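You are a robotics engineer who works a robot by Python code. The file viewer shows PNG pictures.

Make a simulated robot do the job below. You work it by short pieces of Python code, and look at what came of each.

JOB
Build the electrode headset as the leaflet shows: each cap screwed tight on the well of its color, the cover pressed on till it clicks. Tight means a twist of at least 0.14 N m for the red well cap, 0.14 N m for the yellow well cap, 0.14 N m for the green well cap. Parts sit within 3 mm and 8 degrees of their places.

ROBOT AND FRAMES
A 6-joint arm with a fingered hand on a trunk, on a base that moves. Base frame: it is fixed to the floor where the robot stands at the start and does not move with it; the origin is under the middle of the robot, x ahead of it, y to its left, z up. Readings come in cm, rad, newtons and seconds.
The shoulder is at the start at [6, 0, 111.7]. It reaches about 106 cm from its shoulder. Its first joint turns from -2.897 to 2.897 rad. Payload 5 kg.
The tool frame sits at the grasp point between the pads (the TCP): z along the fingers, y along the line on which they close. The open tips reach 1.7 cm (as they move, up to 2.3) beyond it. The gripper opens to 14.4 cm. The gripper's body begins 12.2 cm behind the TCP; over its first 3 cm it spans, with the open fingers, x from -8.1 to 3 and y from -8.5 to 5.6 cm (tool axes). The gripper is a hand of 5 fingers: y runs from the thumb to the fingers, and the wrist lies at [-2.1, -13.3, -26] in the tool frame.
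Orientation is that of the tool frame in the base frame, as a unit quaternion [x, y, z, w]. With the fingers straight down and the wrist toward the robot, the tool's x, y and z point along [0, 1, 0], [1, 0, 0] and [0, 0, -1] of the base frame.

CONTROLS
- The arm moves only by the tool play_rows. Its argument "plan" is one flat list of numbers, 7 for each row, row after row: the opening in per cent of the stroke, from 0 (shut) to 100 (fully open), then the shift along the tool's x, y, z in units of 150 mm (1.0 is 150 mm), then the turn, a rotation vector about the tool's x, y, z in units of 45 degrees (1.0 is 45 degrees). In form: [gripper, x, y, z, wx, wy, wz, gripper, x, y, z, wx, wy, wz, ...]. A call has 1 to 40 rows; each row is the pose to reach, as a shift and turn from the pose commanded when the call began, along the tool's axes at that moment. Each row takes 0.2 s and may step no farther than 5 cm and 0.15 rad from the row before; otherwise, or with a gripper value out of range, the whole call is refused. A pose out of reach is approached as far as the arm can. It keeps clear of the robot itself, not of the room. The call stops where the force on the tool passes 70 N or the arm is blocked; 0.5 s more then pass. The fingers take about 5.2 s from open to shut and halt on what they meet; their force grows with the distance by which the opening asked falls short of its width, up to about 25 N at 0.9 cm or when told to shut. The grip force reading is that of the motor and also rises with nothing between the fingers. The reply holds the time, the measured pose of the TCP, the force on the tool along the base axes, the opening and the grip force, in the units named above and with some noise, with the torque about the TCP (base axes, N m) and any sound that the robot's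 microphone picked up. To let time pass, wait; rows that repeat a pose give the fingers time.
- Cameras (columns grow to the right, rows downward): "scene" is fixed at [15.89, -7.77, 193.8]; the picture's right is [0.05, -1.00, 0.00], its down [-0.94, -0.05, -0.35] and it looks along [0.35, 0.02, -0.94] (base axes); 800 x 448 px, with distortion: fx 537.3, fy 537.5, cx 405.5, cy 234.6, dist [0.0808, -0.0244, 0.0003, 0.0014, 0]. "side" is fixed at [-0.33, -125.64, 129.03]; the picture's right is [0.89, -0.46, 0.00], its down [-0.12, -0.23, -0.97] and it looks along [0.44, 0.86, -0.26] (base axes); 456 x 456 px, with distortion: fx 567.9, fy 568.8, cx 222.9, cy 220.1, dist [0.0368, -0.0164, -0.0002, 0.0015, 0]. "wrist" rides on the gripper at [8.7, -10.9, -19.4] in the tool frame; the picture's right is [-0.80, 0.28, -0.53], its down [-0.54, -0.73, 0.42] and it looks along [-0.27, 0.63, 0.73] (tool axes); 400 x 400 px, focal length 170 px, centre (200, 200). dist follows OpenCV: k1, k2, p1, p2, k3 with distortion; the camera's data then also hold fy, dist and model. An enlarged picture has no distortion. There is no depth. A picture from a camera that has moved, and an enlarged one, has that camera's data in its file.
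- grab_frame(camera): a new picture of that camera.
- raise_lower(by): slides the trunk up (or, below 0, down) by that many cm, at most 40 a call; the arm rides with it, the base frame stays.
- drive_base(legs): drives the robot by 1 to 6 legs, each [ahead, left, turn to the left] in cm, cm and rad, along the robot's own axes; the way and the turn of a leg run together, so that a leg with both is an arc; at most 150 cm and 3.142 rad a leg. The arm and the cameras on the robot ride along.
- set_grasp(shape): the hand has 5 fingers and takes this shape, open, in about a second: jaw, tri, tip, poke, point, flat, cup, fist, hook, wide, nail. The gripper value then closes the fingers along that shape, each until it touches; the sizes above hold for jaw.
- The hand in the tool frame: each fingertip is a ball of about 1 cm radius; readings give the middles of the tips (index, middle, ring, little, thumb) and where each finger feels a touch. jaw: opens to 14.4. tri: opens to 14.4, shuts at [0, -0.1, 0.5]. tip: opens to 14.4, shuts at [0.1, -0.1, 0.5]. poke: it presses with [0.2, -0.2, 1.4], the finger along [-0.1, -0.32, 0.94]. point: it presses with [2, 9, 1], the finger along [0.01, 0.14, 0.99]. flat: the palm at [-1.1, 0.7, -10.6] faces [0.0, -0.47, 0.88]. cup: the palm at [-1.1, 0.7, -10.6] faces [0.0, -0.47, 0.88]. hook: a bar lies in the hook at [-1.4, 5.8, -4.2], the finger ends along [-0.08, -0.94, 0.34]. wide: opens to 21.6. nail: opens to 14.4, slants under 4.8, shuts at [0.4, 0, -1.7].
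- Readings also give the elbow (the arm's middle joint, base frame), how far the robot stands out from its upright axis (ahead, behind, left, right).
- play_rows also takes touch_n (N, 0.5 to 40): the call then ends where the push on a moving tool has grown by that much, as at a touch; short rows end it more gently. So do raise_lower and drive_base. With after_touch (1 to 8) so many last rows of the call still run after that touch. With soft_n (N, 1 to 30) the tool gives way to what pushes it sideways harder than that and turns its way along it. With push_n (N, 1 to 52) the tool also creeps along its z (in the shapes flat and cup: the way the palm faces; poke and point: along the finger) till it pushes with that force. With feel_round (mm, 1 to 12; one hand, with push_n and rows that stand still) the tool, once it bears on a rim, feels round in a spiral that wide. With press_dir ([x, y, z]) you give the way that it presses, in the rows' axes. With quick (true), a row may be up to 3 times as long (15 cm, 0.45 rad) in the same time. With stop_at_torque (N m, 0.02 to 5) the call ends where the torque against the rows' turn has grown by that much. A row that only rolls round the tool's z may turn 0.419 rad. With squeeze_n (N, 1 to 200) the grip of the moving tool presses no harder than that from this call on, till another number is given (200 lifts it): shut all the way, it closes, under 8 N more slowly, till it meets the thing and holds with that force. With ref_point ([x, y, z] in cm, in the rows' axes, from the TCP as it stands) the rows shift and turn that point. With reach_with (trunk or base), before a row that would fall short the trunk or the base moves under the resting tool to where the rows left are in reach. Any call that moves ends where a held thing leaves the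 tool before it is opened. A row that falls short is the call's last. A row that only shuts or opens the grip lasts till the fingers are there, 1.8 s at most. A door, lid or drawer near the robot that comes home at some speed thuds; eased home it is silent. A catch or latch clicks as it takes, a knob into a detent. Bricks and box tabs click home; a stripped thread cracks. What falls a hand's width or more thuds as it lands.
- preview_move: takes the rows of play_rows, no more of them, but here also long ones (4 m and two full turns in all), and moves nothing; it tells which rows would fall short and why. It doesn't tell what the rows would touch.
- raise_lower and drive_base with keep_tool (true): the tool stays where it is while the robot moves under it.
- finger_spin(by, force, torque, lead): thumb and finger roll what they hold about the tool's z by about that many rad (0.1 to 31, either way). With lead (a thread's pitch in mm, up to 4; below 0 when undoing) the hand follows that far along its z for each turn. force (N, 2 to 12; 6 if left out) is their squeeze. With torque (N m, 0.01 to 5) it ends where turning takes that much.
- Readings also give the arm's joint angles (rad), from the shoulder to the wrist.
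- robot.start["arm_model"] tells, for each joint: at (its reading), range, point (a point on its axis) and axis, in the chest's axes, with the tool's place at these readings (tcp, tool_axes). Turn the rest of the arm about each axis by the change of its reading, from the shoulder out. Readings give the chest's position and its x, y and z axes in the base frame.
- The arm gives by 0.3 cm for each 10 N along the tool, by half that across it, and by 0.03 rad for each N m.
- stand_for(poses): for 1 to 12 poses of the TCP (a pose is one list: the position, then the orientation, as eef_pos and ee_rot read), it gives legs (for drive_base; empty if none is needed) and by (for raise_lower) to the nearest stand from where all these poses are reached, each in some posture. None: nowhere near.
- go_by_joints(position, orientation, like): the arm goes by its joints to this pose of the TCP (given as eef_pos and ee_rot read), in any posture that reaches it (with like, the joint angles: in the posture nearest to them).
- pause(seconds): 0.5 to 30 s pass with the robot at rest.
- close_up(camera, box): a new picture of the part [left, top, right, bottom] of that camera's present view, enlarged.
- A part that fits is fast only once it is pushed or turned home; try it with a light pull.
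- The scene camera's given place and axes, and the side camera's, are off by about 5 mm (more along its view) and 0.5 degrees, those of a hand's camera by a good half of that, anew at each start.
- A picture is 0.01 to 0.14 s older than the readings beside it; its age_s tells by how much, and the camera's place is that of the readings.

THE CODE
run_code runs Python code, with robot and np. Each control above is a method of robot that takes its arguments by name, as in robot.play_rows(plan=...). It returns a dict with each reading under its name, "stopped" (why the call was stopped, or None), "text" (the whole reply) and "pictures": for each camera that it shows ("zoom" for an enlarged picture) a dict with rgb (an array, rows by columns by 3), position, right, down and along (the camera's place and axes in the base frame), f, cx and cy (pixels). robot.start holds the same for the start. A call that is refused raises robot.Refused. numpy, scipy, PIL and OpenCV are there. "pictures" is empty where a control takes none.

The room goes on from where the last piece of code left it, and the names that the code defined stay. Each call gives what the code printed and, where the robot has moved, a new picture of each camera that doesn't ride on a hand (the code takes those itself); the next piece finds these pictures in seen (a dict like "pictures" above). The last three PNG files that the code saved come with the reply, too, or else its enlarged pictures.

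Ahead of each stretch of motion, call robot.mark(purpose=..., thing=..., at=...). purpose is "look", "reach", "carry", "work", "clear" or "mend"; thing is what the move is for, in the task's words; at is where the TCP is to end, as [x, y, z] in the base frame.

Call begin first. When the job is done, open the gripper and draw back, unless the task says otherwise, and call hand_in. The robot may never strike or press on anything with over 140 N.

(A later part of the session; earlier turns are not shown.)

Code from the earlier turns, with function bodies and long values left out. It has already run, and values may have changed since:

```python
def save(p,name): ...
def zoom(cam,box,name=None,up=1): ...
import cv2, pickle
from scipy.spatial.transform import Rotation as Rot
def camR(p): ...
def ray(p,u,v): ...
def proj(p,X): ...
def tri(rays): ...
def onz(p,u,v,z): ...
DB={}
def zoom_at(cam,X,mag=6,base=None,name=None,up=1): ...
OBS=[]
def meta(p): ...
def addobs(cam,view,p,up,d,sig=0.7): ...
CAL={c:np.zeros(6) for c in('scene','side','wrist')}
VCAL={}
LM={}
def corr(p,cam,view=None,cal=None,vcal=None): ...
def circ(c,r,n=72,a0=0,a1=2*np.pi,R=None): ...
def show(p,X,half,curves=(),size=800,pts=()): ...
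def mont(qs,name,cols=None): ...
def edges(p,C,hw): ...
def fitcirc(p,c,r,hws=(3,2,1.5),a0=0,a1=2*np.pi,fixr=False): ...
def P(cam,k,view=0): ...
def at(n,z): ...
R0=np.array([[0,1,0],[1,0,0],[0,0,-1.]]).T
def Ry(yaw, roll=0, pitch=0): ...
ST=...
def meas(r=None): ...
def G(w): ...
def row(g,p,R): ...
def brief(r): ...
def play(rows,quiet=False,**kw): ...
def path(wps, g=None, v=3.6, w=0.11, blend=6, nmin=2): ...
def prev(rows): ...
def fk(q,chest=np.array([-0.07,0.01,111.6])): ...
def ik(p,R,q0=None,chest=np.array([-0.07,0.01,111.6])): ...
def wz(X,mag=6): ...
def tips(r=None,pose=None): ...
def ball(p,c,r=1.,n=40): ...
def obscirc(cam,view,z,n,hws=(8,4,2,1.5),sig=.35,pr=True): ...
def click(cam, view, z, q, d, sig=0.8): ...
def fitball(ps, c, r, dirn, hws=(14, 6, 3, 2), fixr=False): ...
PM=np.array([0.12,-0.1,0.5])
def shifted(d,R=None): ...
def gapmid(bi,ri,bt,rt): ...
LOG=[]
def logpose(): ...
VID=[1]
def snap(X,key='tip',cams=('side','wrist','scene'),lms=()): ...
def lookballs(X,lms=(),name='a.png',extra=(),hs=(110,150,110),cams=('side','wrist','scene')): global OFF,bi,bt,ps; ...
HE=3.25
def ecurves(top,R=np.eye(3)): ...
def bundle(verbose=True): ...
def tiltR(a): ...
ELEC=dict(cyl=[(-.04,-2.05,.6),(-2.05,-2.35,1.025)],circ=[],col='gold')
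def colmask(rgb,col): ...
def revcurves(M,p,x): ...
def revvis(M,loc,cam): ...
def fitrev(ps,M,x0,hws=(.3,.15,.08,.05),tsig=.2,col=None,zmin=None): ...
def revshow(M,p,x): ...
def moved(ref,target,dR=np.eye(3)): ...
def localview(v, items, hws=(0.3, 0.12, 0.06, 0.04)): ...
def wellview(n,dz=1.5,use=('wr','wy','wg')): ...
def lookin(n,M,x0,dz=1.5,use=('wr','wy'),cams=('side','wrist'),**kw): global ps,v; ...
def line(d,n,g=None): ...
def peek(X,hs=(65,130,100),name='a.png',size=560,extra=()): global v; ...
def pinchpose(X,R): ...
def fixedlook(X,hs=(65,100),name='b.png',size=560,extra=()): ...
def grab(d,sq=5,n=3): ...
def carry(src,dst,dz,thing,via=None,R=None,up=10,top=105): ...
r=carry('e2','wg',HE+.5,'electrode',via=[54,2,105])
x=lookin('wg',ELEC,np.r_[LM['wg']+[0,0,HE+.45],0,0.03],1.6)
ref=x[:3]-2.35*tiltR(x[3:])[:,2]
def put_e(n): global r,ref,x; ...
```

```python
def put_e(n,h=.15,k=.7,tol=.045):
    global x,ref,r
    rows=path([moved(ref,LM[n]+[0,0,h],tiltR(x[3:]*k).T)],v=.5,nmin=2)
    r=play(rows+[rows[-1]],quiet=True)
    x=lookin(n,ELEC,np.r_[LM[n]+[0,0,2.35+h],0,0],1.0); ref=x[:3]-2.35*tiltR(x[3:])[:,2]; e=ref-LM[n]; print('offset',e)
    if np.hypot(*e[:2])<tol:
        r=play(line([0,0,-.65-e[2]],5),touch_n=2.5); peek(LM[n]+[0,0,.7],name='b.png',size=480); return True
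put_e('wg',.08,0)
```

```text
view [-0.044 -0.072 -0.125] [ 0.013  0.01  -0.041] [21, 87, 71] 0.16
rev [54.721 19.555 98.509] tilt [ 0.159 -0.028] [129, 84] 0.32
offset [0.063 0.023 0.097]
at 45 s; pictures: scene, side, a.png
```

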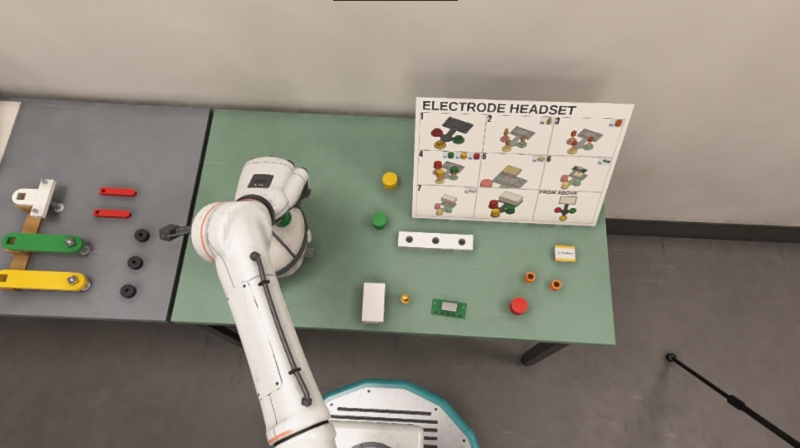

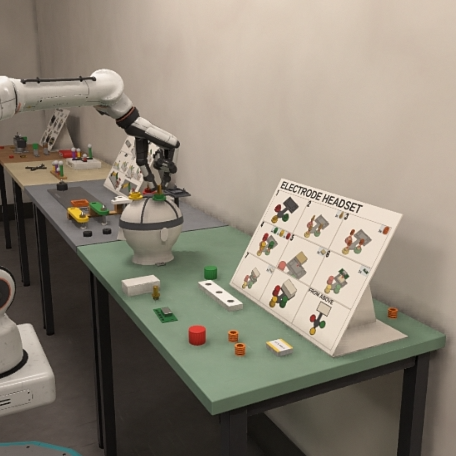

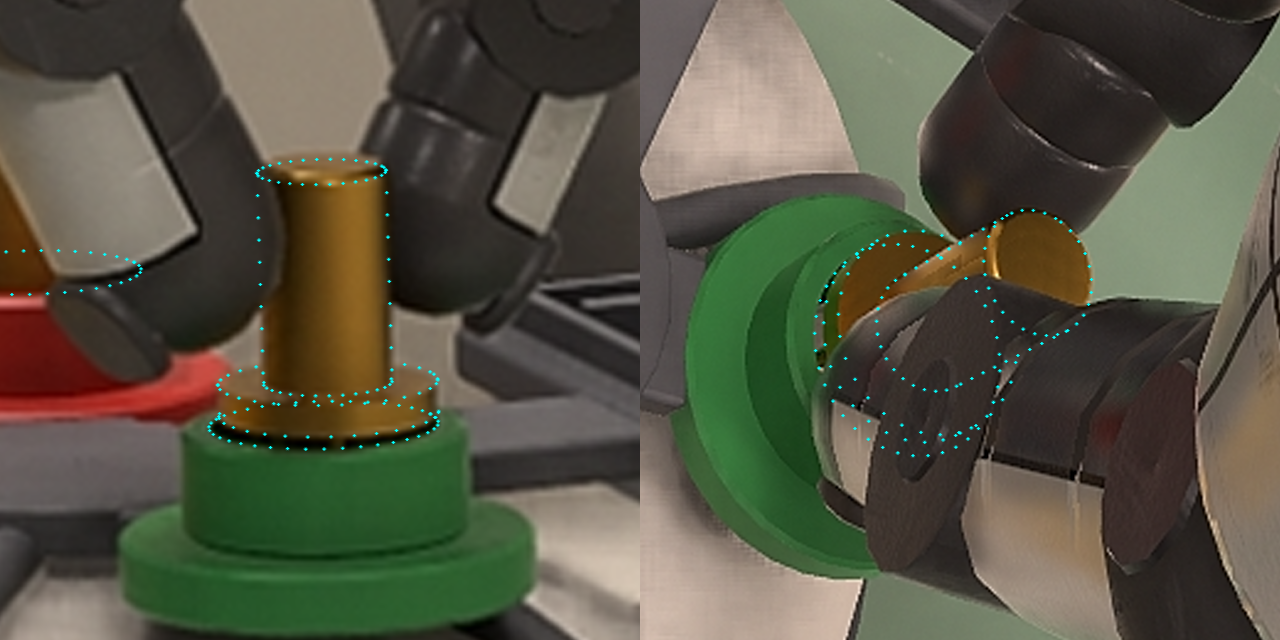

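```python
def insert(e,depth,k=.65,n=5,touch=2.5):
    p1=ST['p']-np.r_[e[:2]*k,0]
    rows=[(ST['g'],p1,ST['R'])]+[(ST['g'],p1-[0,0,depth*(i+1)/n],ST['R']) for i in range(n)]
    return play(rows,touch_n=touch)
r=insert(ref-LM['wg'],.75); peek(LM['wg']+[0,0,.7],size=480)
```

```text
t 46.3 pos [54.77, 19.27, 97.6] q [0.707, 0.707, 0.009, 0.011] F [0.1, 0.2, 0.8] T [0.01, 0.0, 0.0] w 0.8 gf 5.4 stopped None
  tips [[0.1, 1.43, 0.6], [0.07, -1.44, 0.36]] q [-0.459, -0.176, 0.0, 1.744, -0.654, 1.148, 0.25] {'touch': [[0.0, 0.69, 0.47], None, None, None, [-0.04, -0.57, 0.49]], "joints allow a turn about the tool's z of": [1.571, -2.269]}
at 46 s; pictures: scene, side, a.png
```

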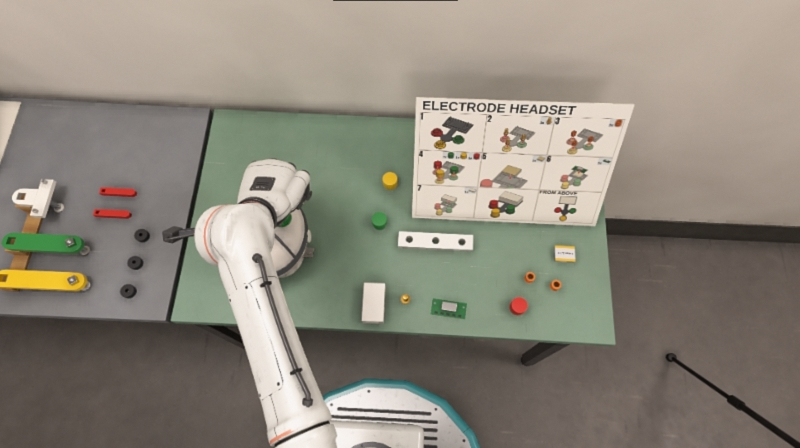

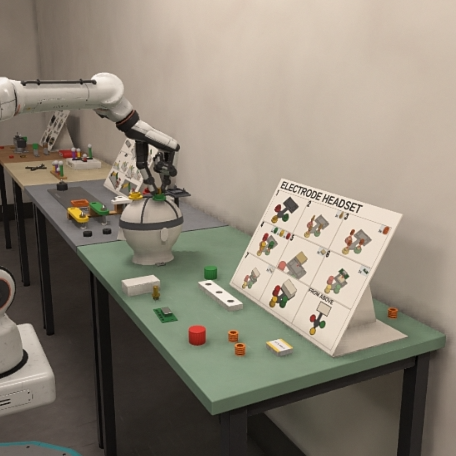

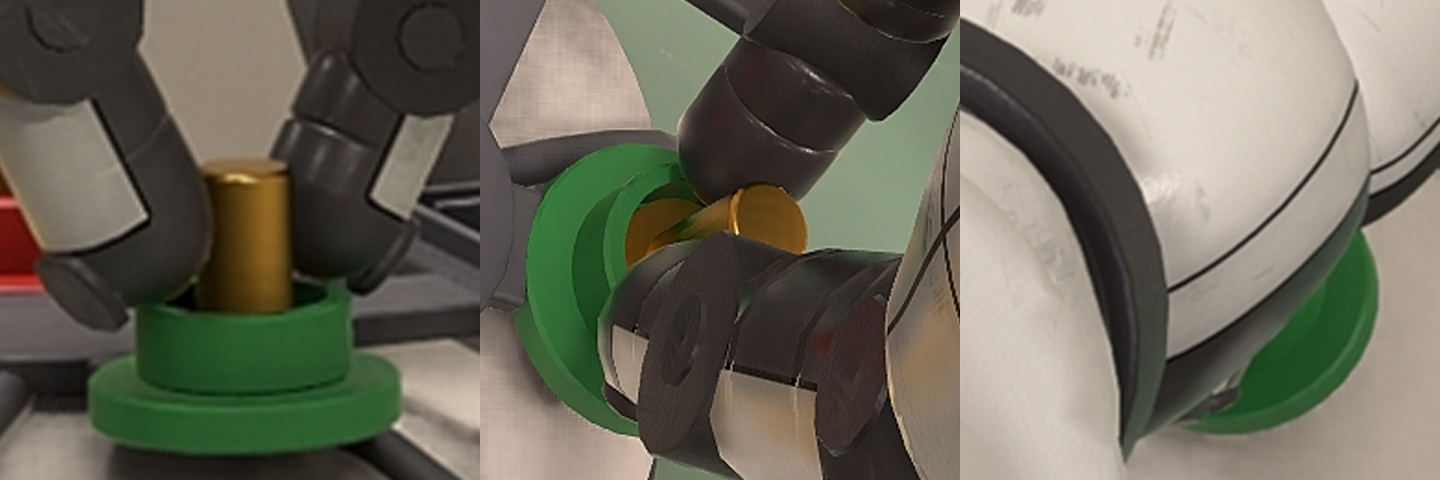

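```python
PO=np.array([.1,-.2,-.08]);OFF=np.array([-.22,.2,.18])
def letgo(thing,w):
    robot.mark(purpose='clear',thing=thing,at=list(ST['p']+[0,0,6]))
    return play([(G(w),ST['p'],ST['R'])],quiet=True)
letgo('electrode',2.4)
tp,R=pinchpose(LM['e1']+[0,0,-.55],Ry(0,pitch=-1.5))
robot.mark(purpose='reach',thing='electrode',at=list(tp))
rows=path([(ST['p']+[0,0,7],R),([47,3,102],R),(tp+[0,0,10],R),(tp,R)],blend=8); print(len(rows)); prev(rows)
r=play(rows+[rows[-1]])
m=lookballs(LM['e1'],('cg','rh2','rh1')); print('err',LM['e1']+[0,0,-.55]-m)
zs_=fixedlook(LM['wg']+[0,0,.5],extra=[circ(LM[k]+[0,0,1.45],.57,20) for k in('wr','wg')],size=450)
```

```text
18
would fall short: row 9, 10, 11, 12, 13, 14, 15, 16, 17, 18 (row 9: the arm would meet the robot's body; short by 2.5 cm and 0.0 rad; the last pose is in reach with the trunk moved by 5.0 cm; with reach_with the robot looks for a place from which the rows are in reach)
fingertips at the last pose, as now bent (base frame): [[46.2, -5.7, 78.7], [43.0, -6.8, 86.2], [43.1, -9.2, 87.4], [42.6, -10.8, 88.1], [41.7, -5.7, 78.7]]
t 50.2 pos [48.11, 4.92, 101.44] q [0.707, 0.707, 0.01, 0.011] F [-0.1, 0.1, -0.2] T [-0.01, 0.01, 0.01] w 2.76 gf 0.0 stopped None
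  tips [[0.49, 2.14, 0.56], [0.0, -2.32, 0.39]] q [-0.099, -0.45, 0.0, 1.876, -0.412, 1.227, -0.225] {'out of reach, approached as far as the arm can': "row 9 (row 9: the arm would meet the robot's body; short by 2.0 cm and 0.0 rad)", "joints allow a turn about the tool's z of": [1.745, -1.92]}
wrist cg [-0.175  0.071  0.   ] 1.701 0.04 0.98
wrist rh2 [-0.013 -0.117  0.   ] 0.197 0.34 0.64
wrist rh1 [-0.191  0.093  0.   ] 0.786 0.3 0.27
rms px 0.2751159770433588 bad []
ball [ 50.046   5.609 101.123   0.98 ] [0, 0, 0] 0.0
ball [ 45.583   5.119 101.161   1.12 ] [0, 0, 0] 0.0
off [-0.22  0.2   0.18] [-0.22  0.2   0.18]
err [ -4.199 -10.678 -22.382]
at 50 s; pictures: scene, side, a.png, b.png
```

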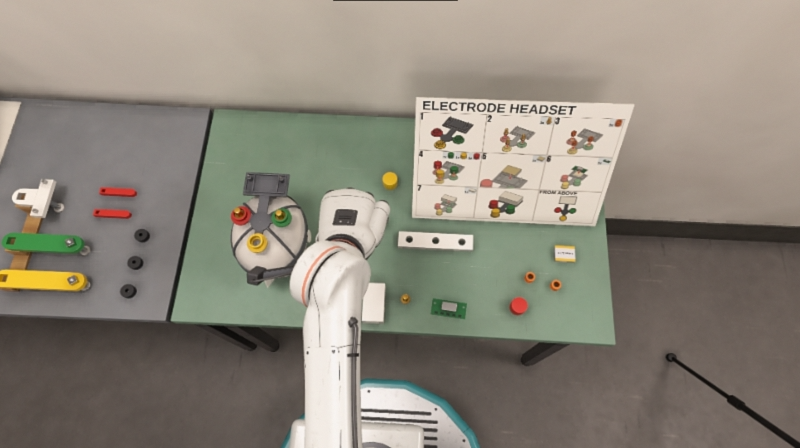

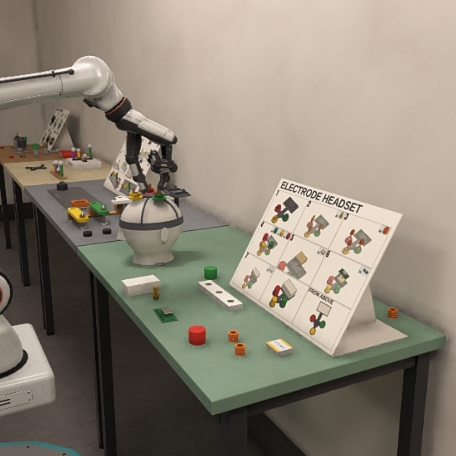

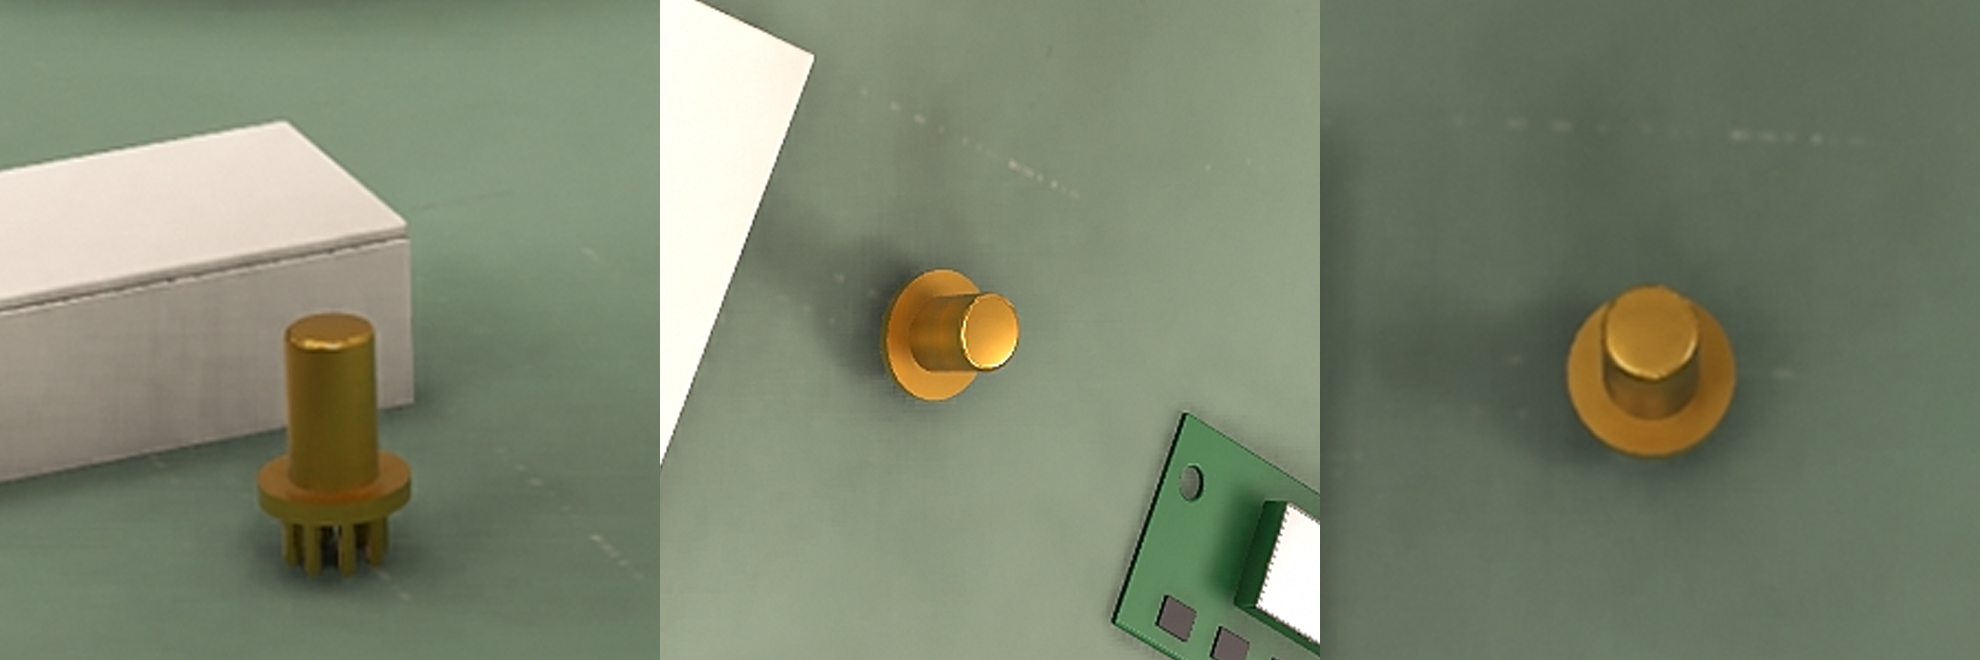

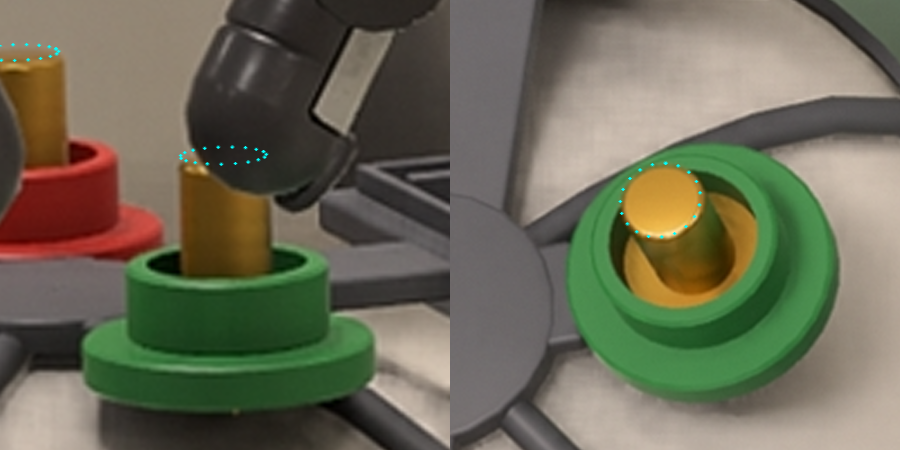

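```python
def play(rows,quiet=False,check=True,**kw):
    plan=[float(x) for g,p,R in rows for x in row(g,p,R)]
    if check:
        t=robot.preview_move(plan=plan)['text']
        if not t.startswith('every row is in reach'): raise RuntimeError(t)
    r=robot.play_rows(plan=plan,**kw); ST['r']=r; ST['g']=rows[-1][0]
    if r['stopped'] or 'push_n' in kw or 'soft_n' in kw or any('out of reach' in k for k in r): ST['p'],ST['R']=meas(r); quiet=False
    else: ST['p'],ST['R']=np.array(rows[-1][1],float),rows[-1][2]
    if not quiet: brief(r)
    return r
ST['p'],ST['R']=meas()
tp,R=pinchpose(LM['e1']+[0,0,-.55],Ry(40,pitch=-1.5))
robot.mark(purpose='reach',thing='electrode',at=list(tp))
rows=path([([49,-3,95],Ry(22,pitch=-1.5)),(tp+[0,0,7],R),(tp,R)],blend=8); print(len(rows))
r=play(rows+[rows[-1]])
m=lookballs(LM['e1'],('cg','rh2','rh1','rh3')); print('err',LM['e1']+[0,0,-.55]-m)
```

```text
12
t 52.8 pos [43.69, -5.81, 79.02] q [0.423, 0.906, 0.011, 0.002] F [-0.2, 1.0, 0.9] T [0.01, 0.02, 0.01] w 3.03 gf 0.1 stopped None
  tips [[1.02, 2.16, 0.6], [0.0, -2.32, 0.39]] q [0.525, -0.272, 0.0, 2.286, 0.422, 1.197, -1.92] {"joints allow a turn about the tool's z of": [0.349, -1.047]}
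wrist cg [-0.924  0.177  0.   ] 2.104 0.26 0.18
wrist rh2 [0.111 0.056 0.   ] 0.947 0.5 0.39
wrist rh1 [-0.14  -0.002  0.   ] 0.891 0.31 0.2
wrist rh3 [-0.256 -0.237  0.   ] 0.847 0.24 1.0
rms px 0.2743720542140567 bad []
ball [44.657 -3.584 78.483  0.98 ] [8, 49, 20] 0.3081808331078598
ball [41.21  -7.236 79.603  1.12 ] [0, 25, 4] 0.4213656803693837
off [-0.041  0.047  0.011] [-0.707  0.056  1.023]
err [ 0.836 -0.11  -0.318]
at 54 s; pictures: scene, side, a.png
```

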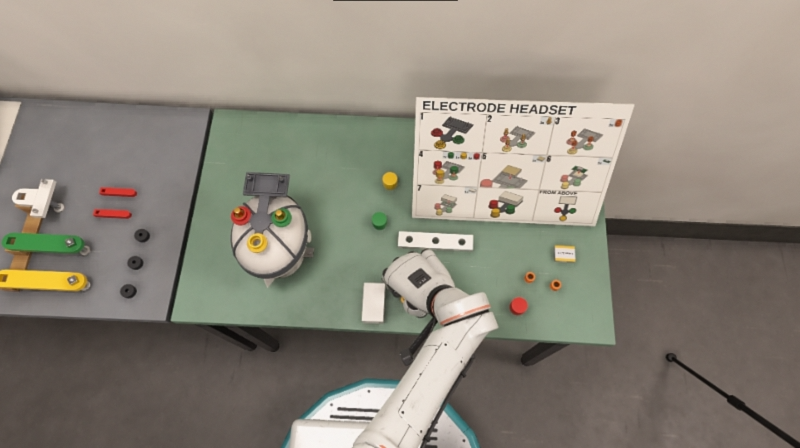

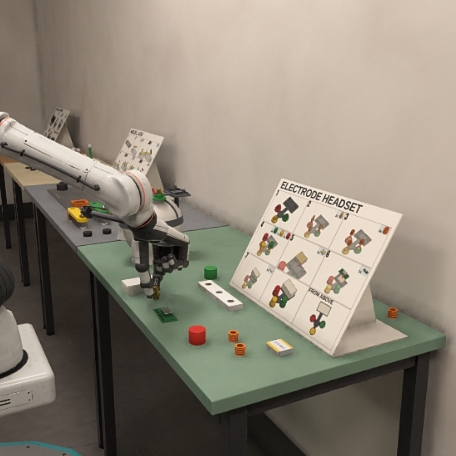

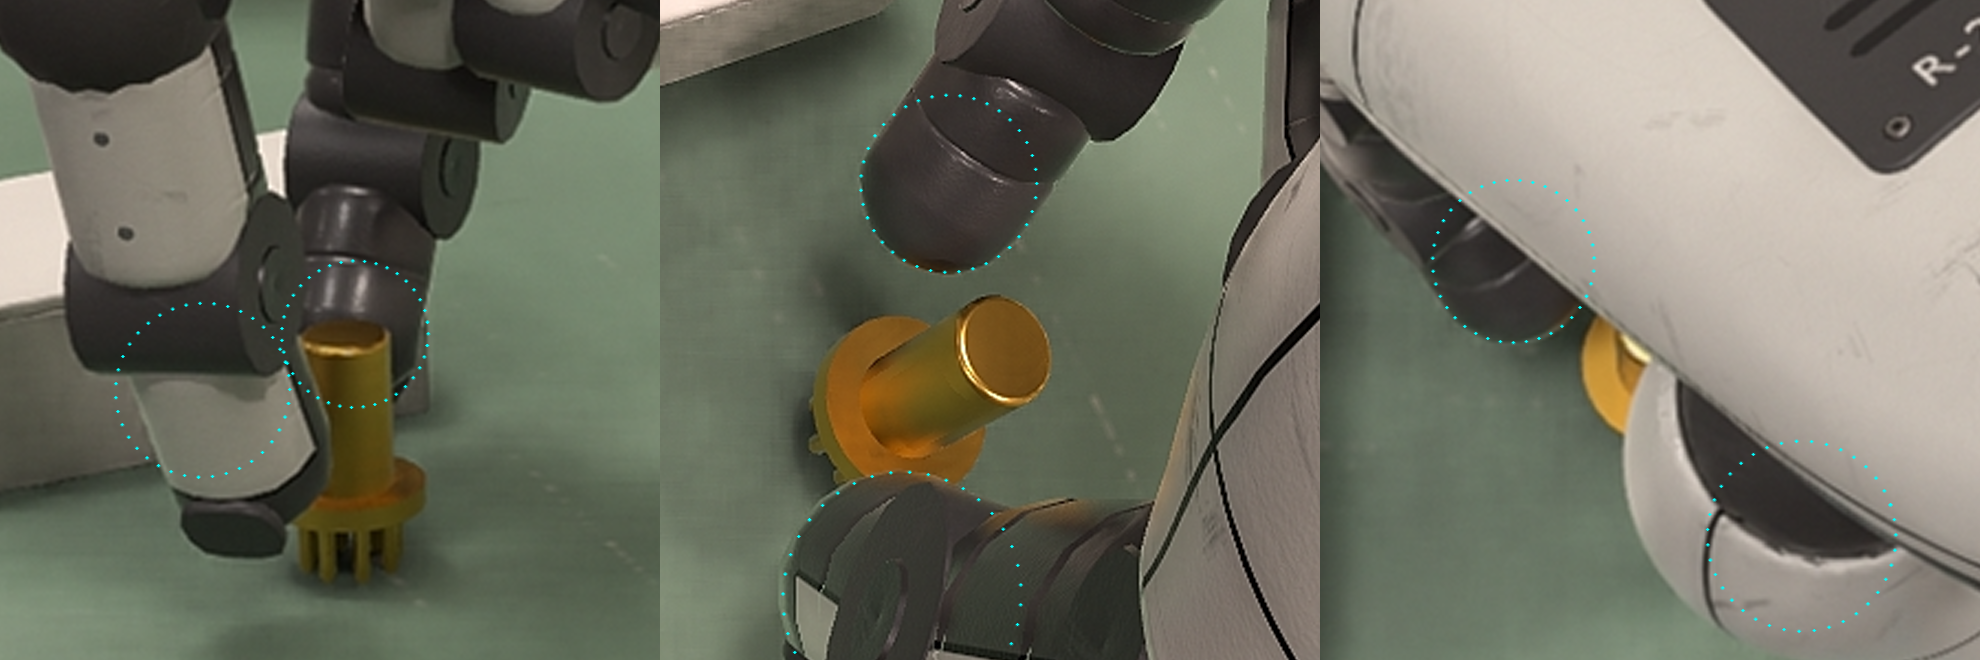

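```python
print(sorted({o['view'] for o in OBS if o['cam']=='wrist'}),VID)
pv=P('wrist','tip',10); print(pv['position'])
mid=gapmid(np.array([58.983,-33.636,78.748]),.98,np.array([54.353,-33.727,78.844]),1.12)
PINCH_C=camR(pv).T@(mid-pv['position']); print(PINCH_C)
v=VID[0]; z=DB[('wrist',v,'tip')]; p=corr(z,'wrist',v)
xe=np.r_[LM['e1'],0,0]; Cs,loc,cam=revcurves(ELEC,p,xe)
def revitems(z,M,xe,v):
    p=corr(z,'wrist',v);Cs,loc,cam=revcurves(M,p,xe);it=[]
    for C,vv in zip(Cs,revvis(M,loc,cam)):
        idx=np.flatnonzero(vv)
        for run in np.split(idx,np.flatnonzero(np.diff(idx)>1)+1):
            if len(run)>3: it.append((z,C[run],M['col']))
    return it
localview(v,revitems(z,ELEC,xe,v)+[(DB[('wrist',v,'rh3')],circ(LM['rh3'],.847,60),'any')])
p=corr(z,'wrist',v); pin=p['position']+camR(p)@PINCH_C; d=LM['e1']+[0,0,-.55]-pin; print(pin,d,'from cmd',ST['p']+ST['R']@PM-PO,'from meas',meas()[0]+meas()[1]@PM+OFF)
mont([show(p,LM['e1'],140,revshow(ELEC,p,xe),500,pts=[pin])],'a.png')
```

```text
[0, 1, 2, 3, 6, 10, 16, 17] [17]
[ 45.672 -25.313  98.553]
[-0.955  5.085 23.582]
view [ 0.056 -0.195 -0.031] [ 0.05  -0.02   0.149] [40, 32, 18, 19, 37, 17, 60] 0.18
[43.358 -5.581 78.668] [0.458 0.111 0.042] from cmd [43.685 -5.306 78.76 ] from meas [43.323 -5.573 78.699]
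at 54 s; pictures: a.png
```

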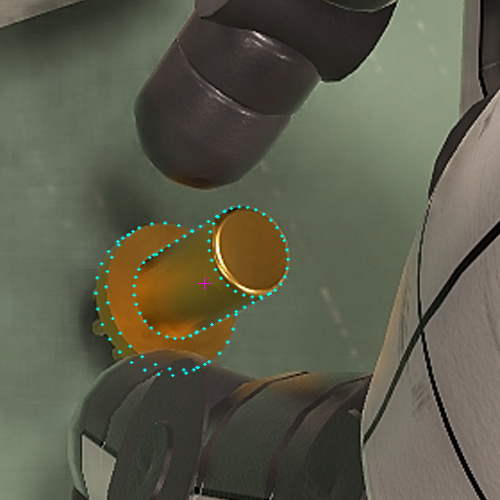

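```python
pf=[P(c,'tip',10) for c in('side','wrist','scene')]
b1,_=fitball(pf,np.array([58.983,-33.636,78.748]),.98,R0@np.array([0,-.8,.6]),fixr=True);b2,_=fitball(pf,np.array([54.353,-33.727,78.844]),1.12,R0@np.array([.2,.9,.3]),fixr=True)
pv=pf[1];PINCH_C=camR(pv).T@(gapmid(b1,.98,b2,1.12)-pv['position']); print(PINCH_C)
pin=p['position']+camR(p)@PINCH_C; d=LM['e1']+[0,0,-.55]-pin; print(pin,d)
for n in ('e1','e2','s1','s2','wr','wy','wg','cr','cg','cy','pinH','pinL','pcbLL'): print(n,LM[n])
pickle.dump((CAL,VCAL,LM,OBS),open('cal.pkl','wb'))
for c_,R_,(mp,mR),wp,q in LOG:
    pc=corr(wp,'wrist'); print((pc['position']+camR(pc)@PINCH_C)-(c_+R_@PM), mp-c_)
```

```text
ball [ 59.105 -33.796  78.703   0.98 ] [39, 48, 21] 0.23791940907157286
ball [ 54.474 -33.888  78.796   1.12 ] [37, 27, 16] 0.22083071682236288
[-0.819  5.104 23.736]
[43.554 -5.625 78.621] [0.262 0.155 0.089]
e1 [43.816 -5.47  79.26 ]
e2 [ 56.945 -33.537  79.26 ]
s1 [ 50.159 -32.765  77.711]
s2 [ 48.659 -38.331  77.709]
wr [54.795 27.382 96.005]
wy [49.29  23.407 96.004]
wg [54.773 19.385 96.004]
cr [ 43.394 -29.999  78.766]
cg [61.828  1.525 78.767]
cy [72.118 -0.315 78.767]
pinH [62.576 26.546 96.921]
pinL [62.577 20.146 96.922]
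pcbLL [ 40.244 -18.669  76.173]
[ 0.133  0.149 -0.032] [ 0.201 -0.078 -0.07 ]
[0.168 0.058 0.124] [0.173 0.063 0.013]
[0.164 0.16  0.088] [0.003 0.023 0.043]
[0.157 0.172 0.079] [0.003 0.033 0.043]
[0.183 0.128 0.025] [0.103 0.003 0.013]
[ 0.053  0.068 -0.012] [ 0.088 -0.149 -0.136]
[ 0.098 -0.03  -0.01 ] [ 0.065 -0.139 -0.046]
[0.182 0.105 0.005] [ 0.204 -0.021 -0.029]
[-0.093 -0.011  0.095] [-0.011  0.032  0.017]
[ 0.203  0.283 -0.012] [ 0.203  0.028 -0.157]
[ 0.12  -0.011 -0.006] [0.122 0.085 0.029]
[ 0.134  0.059 -0.075] [ 0.066 -0.157 -0.013]
[ 4.169 10.722 22.133] [ 4.225 10.55  22.259]
[-0.278 -0.274 -0.214] [-0.239 -0.268 -0.162]
at 54 s; pictures: none, as the robot has not moved
```

```python
PO=np.array([-.13,-.1,0]);OFF=np.array([.02,.1,.05])
def resync():
    mp,mR=meas(); ST['p']=mp-np.array([.1,-.03,-.03]); ST['R']=mR
def seenpinch(v):
    p=corr(DB[('wrist',v,'tip')],'wrist',v); return p['position']+camR(p)@PINCH_C
resync()
r=grab(d*.9)
peek(LM['e1']-[0,0,1],hs=(100,140,100),size=480)
```

```text
t 60.6 pos [43.88, -5.85, 79.31] q [0.424, 0.906, 0.01, 0.001] F [0.3, 0.3, 2.4] T [-0.02, 0.04, 0.05] w 2.14 gf 5.1 stopped None
  tips [[0.13, 3.0, 0.48], [0.12, -0.31, 0.32]] q [0.517, -0.272, 0.0, 2.283, 0.424, 1.194, -1.909] {'mean force': [0.18, 0.03, 2.73], 'touch': [[-0.22, 2.15, 0.66], None, None, None, [-0.2, -0.4, 1.39]], "joints allow a turn about the tool's z of": [0.349, -1.047]}
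at 61 s; pictures: scene, side, a.png
```

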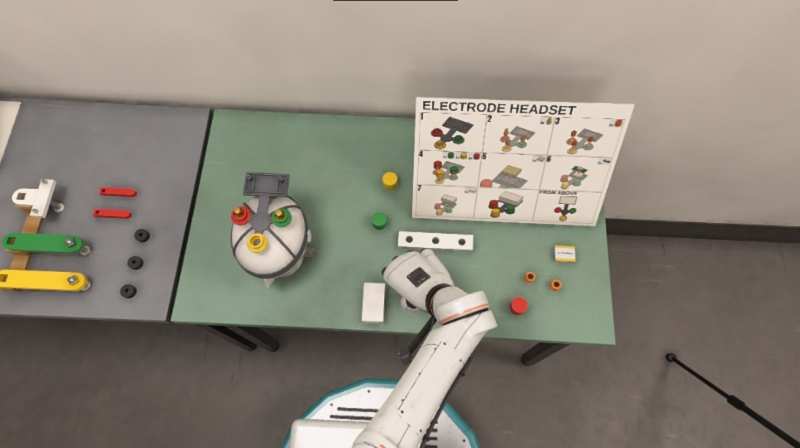

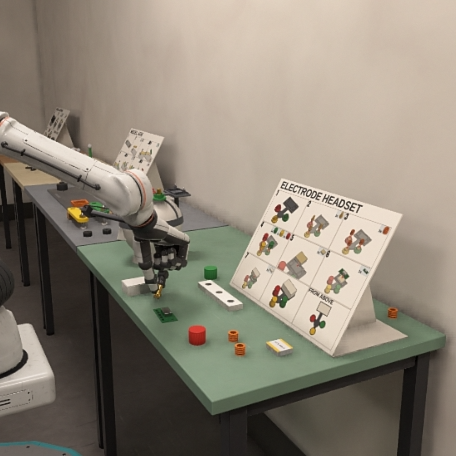

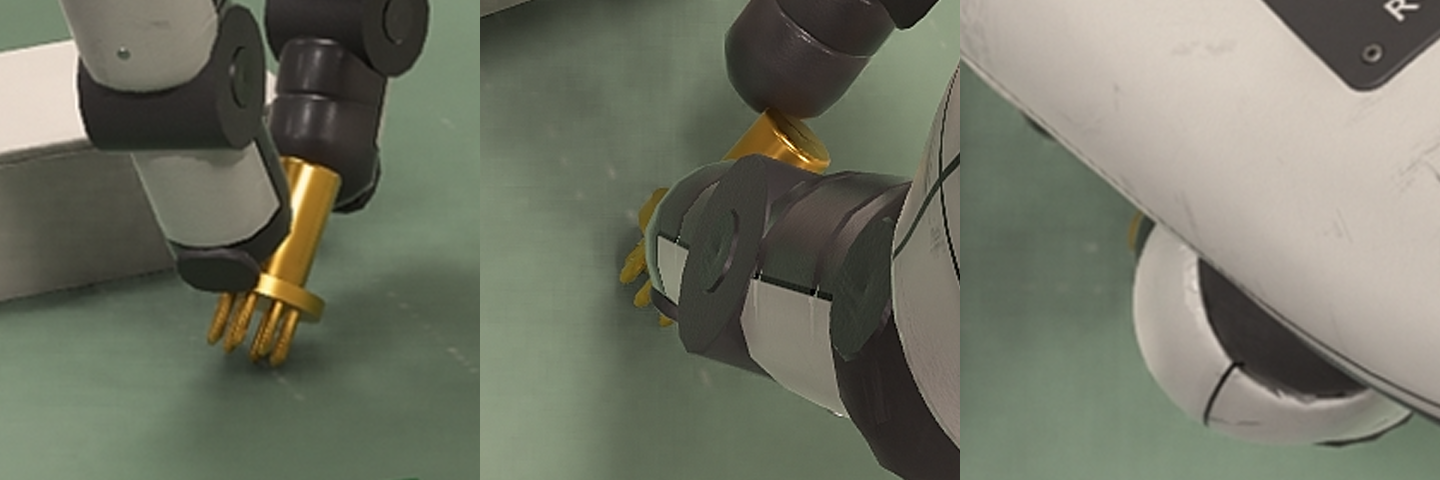

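```python
print(r['text'])
v=snap(LM['e1']-[0,0,1]); wb=robot.grab_frame(camera='wrist')['pictures']['wrist']
z3=zoom_at('wrist',LM['rh3'],6,wb); zc=zoom_at('wrist',LM['holeH'],6,wb)
def seg(a,b,n=20): return np.linspace(a,b,n+4)[2:-2]
localview(v,[(z3,circ(LM['rh3'],.847,60),'any'),(zc,seg(LM['pcbHH'],LM['pcbLH']),'green'),(zc,seg(LM['pcbLH'],LM['pcbLL']),'green'),(zc,seg(LM['pcbHH'],LM['pcbHL']),'green')])
ps=[P(c,'tip',v) for c in('side','wrist')]
u=ST['R'][:,1].copy();u[2]=0;u/=np.linalg.norm(u); ax=np.cross([0,0,1],u); a=np.radians(30)
piv=LM['e1']-[0,0,HE]+.6*u; top=piv+Rot.from_rotvec(ax*a).apply([0,0,HE]-.6*u)
x=fitrev(ps,ELEC,np.r_[top,ax[:2]*a],tsig=1)
ti,tt=tips()
mont([show(p,LM['e1']-[0,0,1],h,revshow(ELEC,p,x)+[ball(p,ti+OFF,.98),ball(p,tt+OFF,1.12)],800) for p,h in zip(ps,(90,150))],'a.png')
a=wz(LM['e1']+[2,2,4],3.5); b=zoom_at('side',LM['e1']+[1,0,5],5)
mont([cv2.resize(x_,(660,660),interpolation=cv2.INTER_CUBIC) for x_ in (a['rgb'],b['rgb'])],'b.png')
```

```text
clock: 60.6
eef_pos: [43.88, -5.85, 79.31]
ee_rot: [0.424, 0.906, 0.01, 0.001]
ft_force: [0.3, 0.3, 2.4]
mean force: [0.18, 0.03, 2.73]
wrist_torque: [-0.02, 0.04, 0.05]
grip_width: 2.14
gripper_force: 5.1
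shape: tip
fingertips: [[0.13, 3.0, 0.48], [-1.23, -0.39, -8.04], [-3.49, -0.69, -9.0], [-5.18, -0.86, -9.8], [0.12, -0.31, 0.32]]
touch: [[-0.22, 2.15, 0.66], -, -, -, [-0.2, -0.4, 1.39]]
joint angles: [0.517, -0.272, 0.0, 2.283, 0.424, 1.194, -1.909]
elbow: [1.2, 2.81, 118.77]
joints allow a turn about the tool's z of: [0.349, -1.047]
trunk travel left (down, up): [-24.6, 34.4]
robot x, y, heading: [-0.26, -0.21, 0.002]
stands out: [51.9, 31.9, 31.9, 31.9]
chest position: [0.09, 0.02, 83.76]
chest axes: [[1.0, 0.0, -0.0001], [0.0, 1.0, -0.0002], [0.0001, 0.0002, 1.0]]
view [ 0.028 -0.014  0.103] [0.003 0.023 0.037] [60, 17, 8, 5] 0.18
rev [45.388 -4.645 78.974] tilt [-20.55   32.704] [80, 82] 0.67
at 61 s; pictures: a.png, b.png
```

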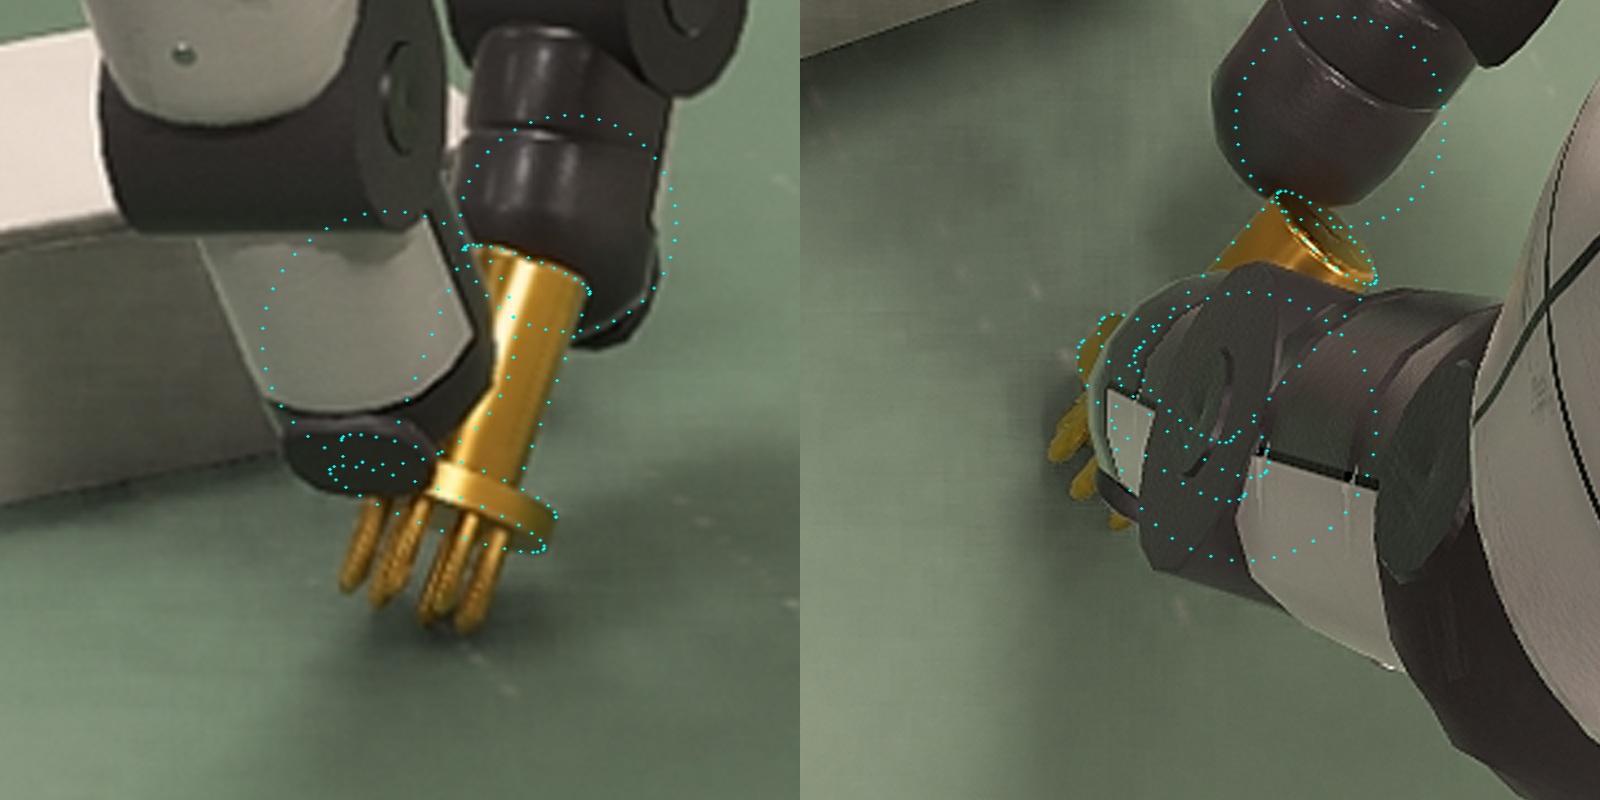

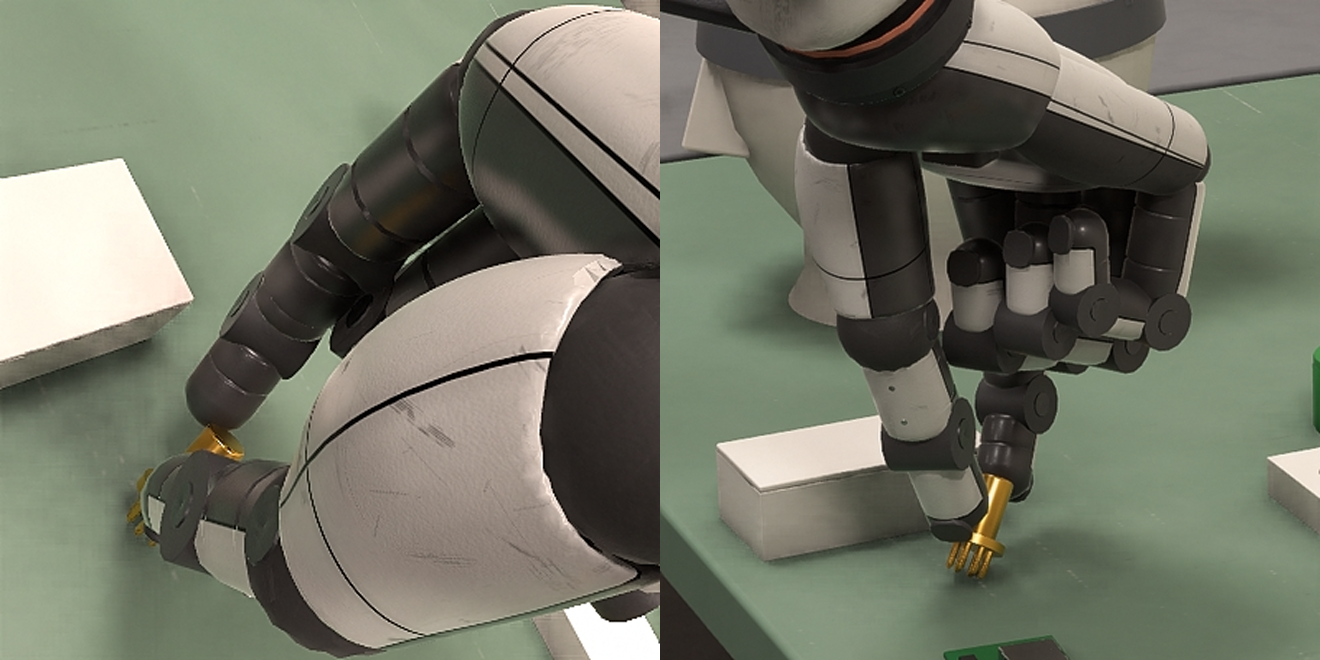

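```python
A=tiltR(x[3:])[:,2]; u=np.r_[A[:2],0]/np.linalg.norm(A[:2]); ax=np.cross([0,0,1],u)
piv=x[:3]-3.15*A+.58*tiltR(x[3:])@u; print(piv,LM['e1'][2]-HE)
def arc(deg,n,dz=0):
    return [(ST['g'],)+moved(piv,piv+[0,0,dz*(i+1)/n],Rot.from_rotvec(-ax*np.radians(deg)*(i+1)/n).as_matrix()) for i in range(n)]
prev(arc(34,10))
robot.mark(purpose='mend',thing='electrode',at=list(arc(31,1)[0][1]))
r=play(arc(15,8,-.02))
def look_e1(x0):
    global v,ps
    v=snap(LM['e1']-[0,0,1]); wb=robot.grab_frame(camera='wrist')['pictures']['wrist']
    z3=zoom_at('wrist',LM['covHL'],6,wb); zc=zoom_at('wrist',LM['holeH'],6,wb)
    localview(v,[(z3,seg(LM['covHL'],LM['covHH']),'white'),(zc,seg(LM['pcbHH'],LM['pcbLH']),'green'),(zc,seg(LM['pcbLH'],LM['pcbLL']),'green'),(zc,seg(LM['pcbHH'],LM['pcbHL']),'green')])
    ps=[P(c,'tip',v) for c in('side','wrist','scene')]
    x=fitrev(ps,ELEC,x0,tsig=1)
    mont([show(p,LM['e1']-[0,0,1],h,revshow(ELEC,p,x),600) for p,h in zip(ps,(90,150,100))],'a.png'); return x
dR=Rot.from_rotvec(-ax*np.radians(15))
x=look_e1(np.r_[piv+dR.apply(x[:3]-piv),x[3:]-ax[:2]*np.radians(15)])
```

```text
[44.106 -5.45  76.151] 76.00980658904923
every row is in reach
fingertips at the last pose, as now bent (base frame): [[44.6, -4.6, 79.7], [39.2, -10.2, 84.8], [39.9, -12.4, 85.6], [40.5, -14.1, 86.3], [42.4, -6.5, 78.0]]
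t 62.9 pos [43.25, -6.29, 78.92] q [0.42, 0.897, 0.12, 0.073] F [0.0, -0.6, -0.3] T [0.01, -0.02, 0.02] w 1.62 gf 0.0 stopped stopped in row 8: the held thing left the tool; the commanded pose is now the measured one
  tips [[0.04, 3.13, 0.59], [0.09, -0.73, 0.45]] q [0.723, -0.295, 0.0, 2.421, 0.696, 1.319, -2.356] {"joints allow a turn about the tool's z of": [0.175, -0.698], 'stopped in row 8': 'the held thing left the tool; the commanded pose is now the measured one'}
view [ 0.022 -0.089  0.048] [0.075 0.005 0.006] [20, 13, 9, 4] 0.11
rev [44.464 -5.52  79.293] tilt [-4.263  8.754] [124, 57, 0] 0.5
at 63 s; pictures: scene, side, a.png
```

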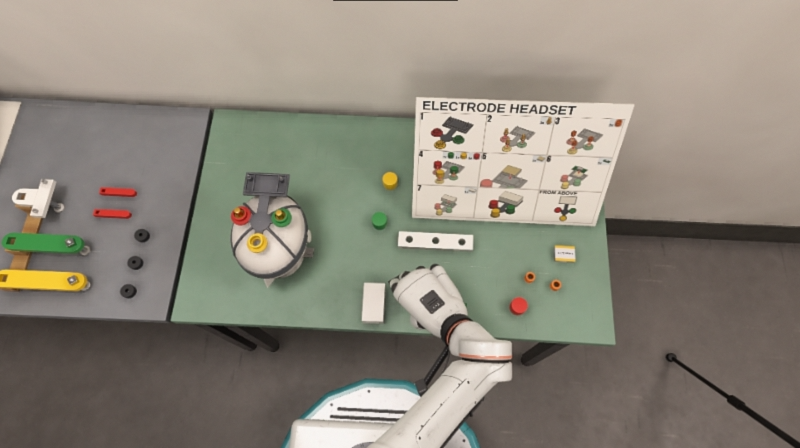

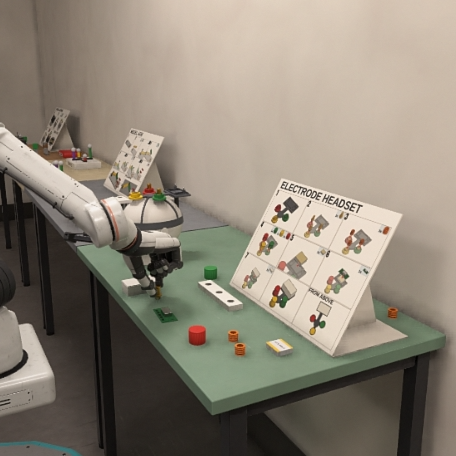

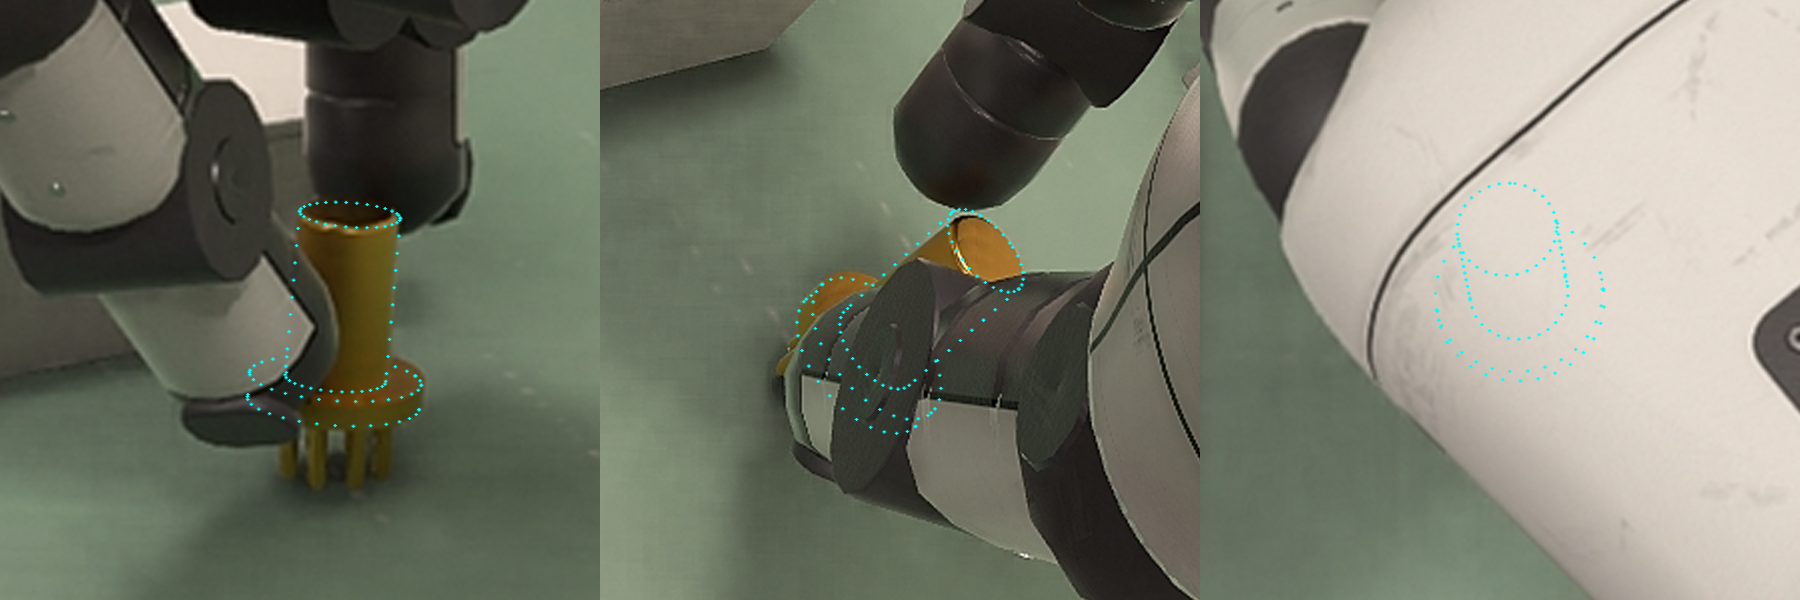

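```python
r=play([(G(5.2),ST['p']+[0,0,.2],ST['R'])])
x=look_e1(np.r_[LM['e1']+[.1,-.2,0],0,0])
print(r['fingertips'])
```

```text
t 64.0 pos [43.16, -6.14, 79.15] q [0.42, 0.897, 0.12, 0.073] F [0.1, -0.2, -0.1] T [-0.02, -0.01, 0.0] w 4.48 gf 0.0 stopped None
  tips [[0.13, 3.48, 0.66], [0.04, -3.69, 0.47]] q [0.723, -0.298, 0.0, 2.419, 0.693, 1.321, -2.351] {"joints allow a turn about the tool's z of": [0.175, -0.698]}
view [-0.005 -0.061  0.097] [ 0.052 -0.037 -0.062] [20, 12, 10, 0] 0.1
rev [44.274 -5.586 79.249] tilt [-0.21   0.669] [184, 210, 0] 0.28
[[0.13, 3.48, 0.66], [-1.15, -0.49, -6.7], [-3.54, -1.02, -7.8], [-5.1, -1.17, -8.86], [0.04, -3.69, 0.47]]
at 64 s; pictures: scene, side, a.png
```

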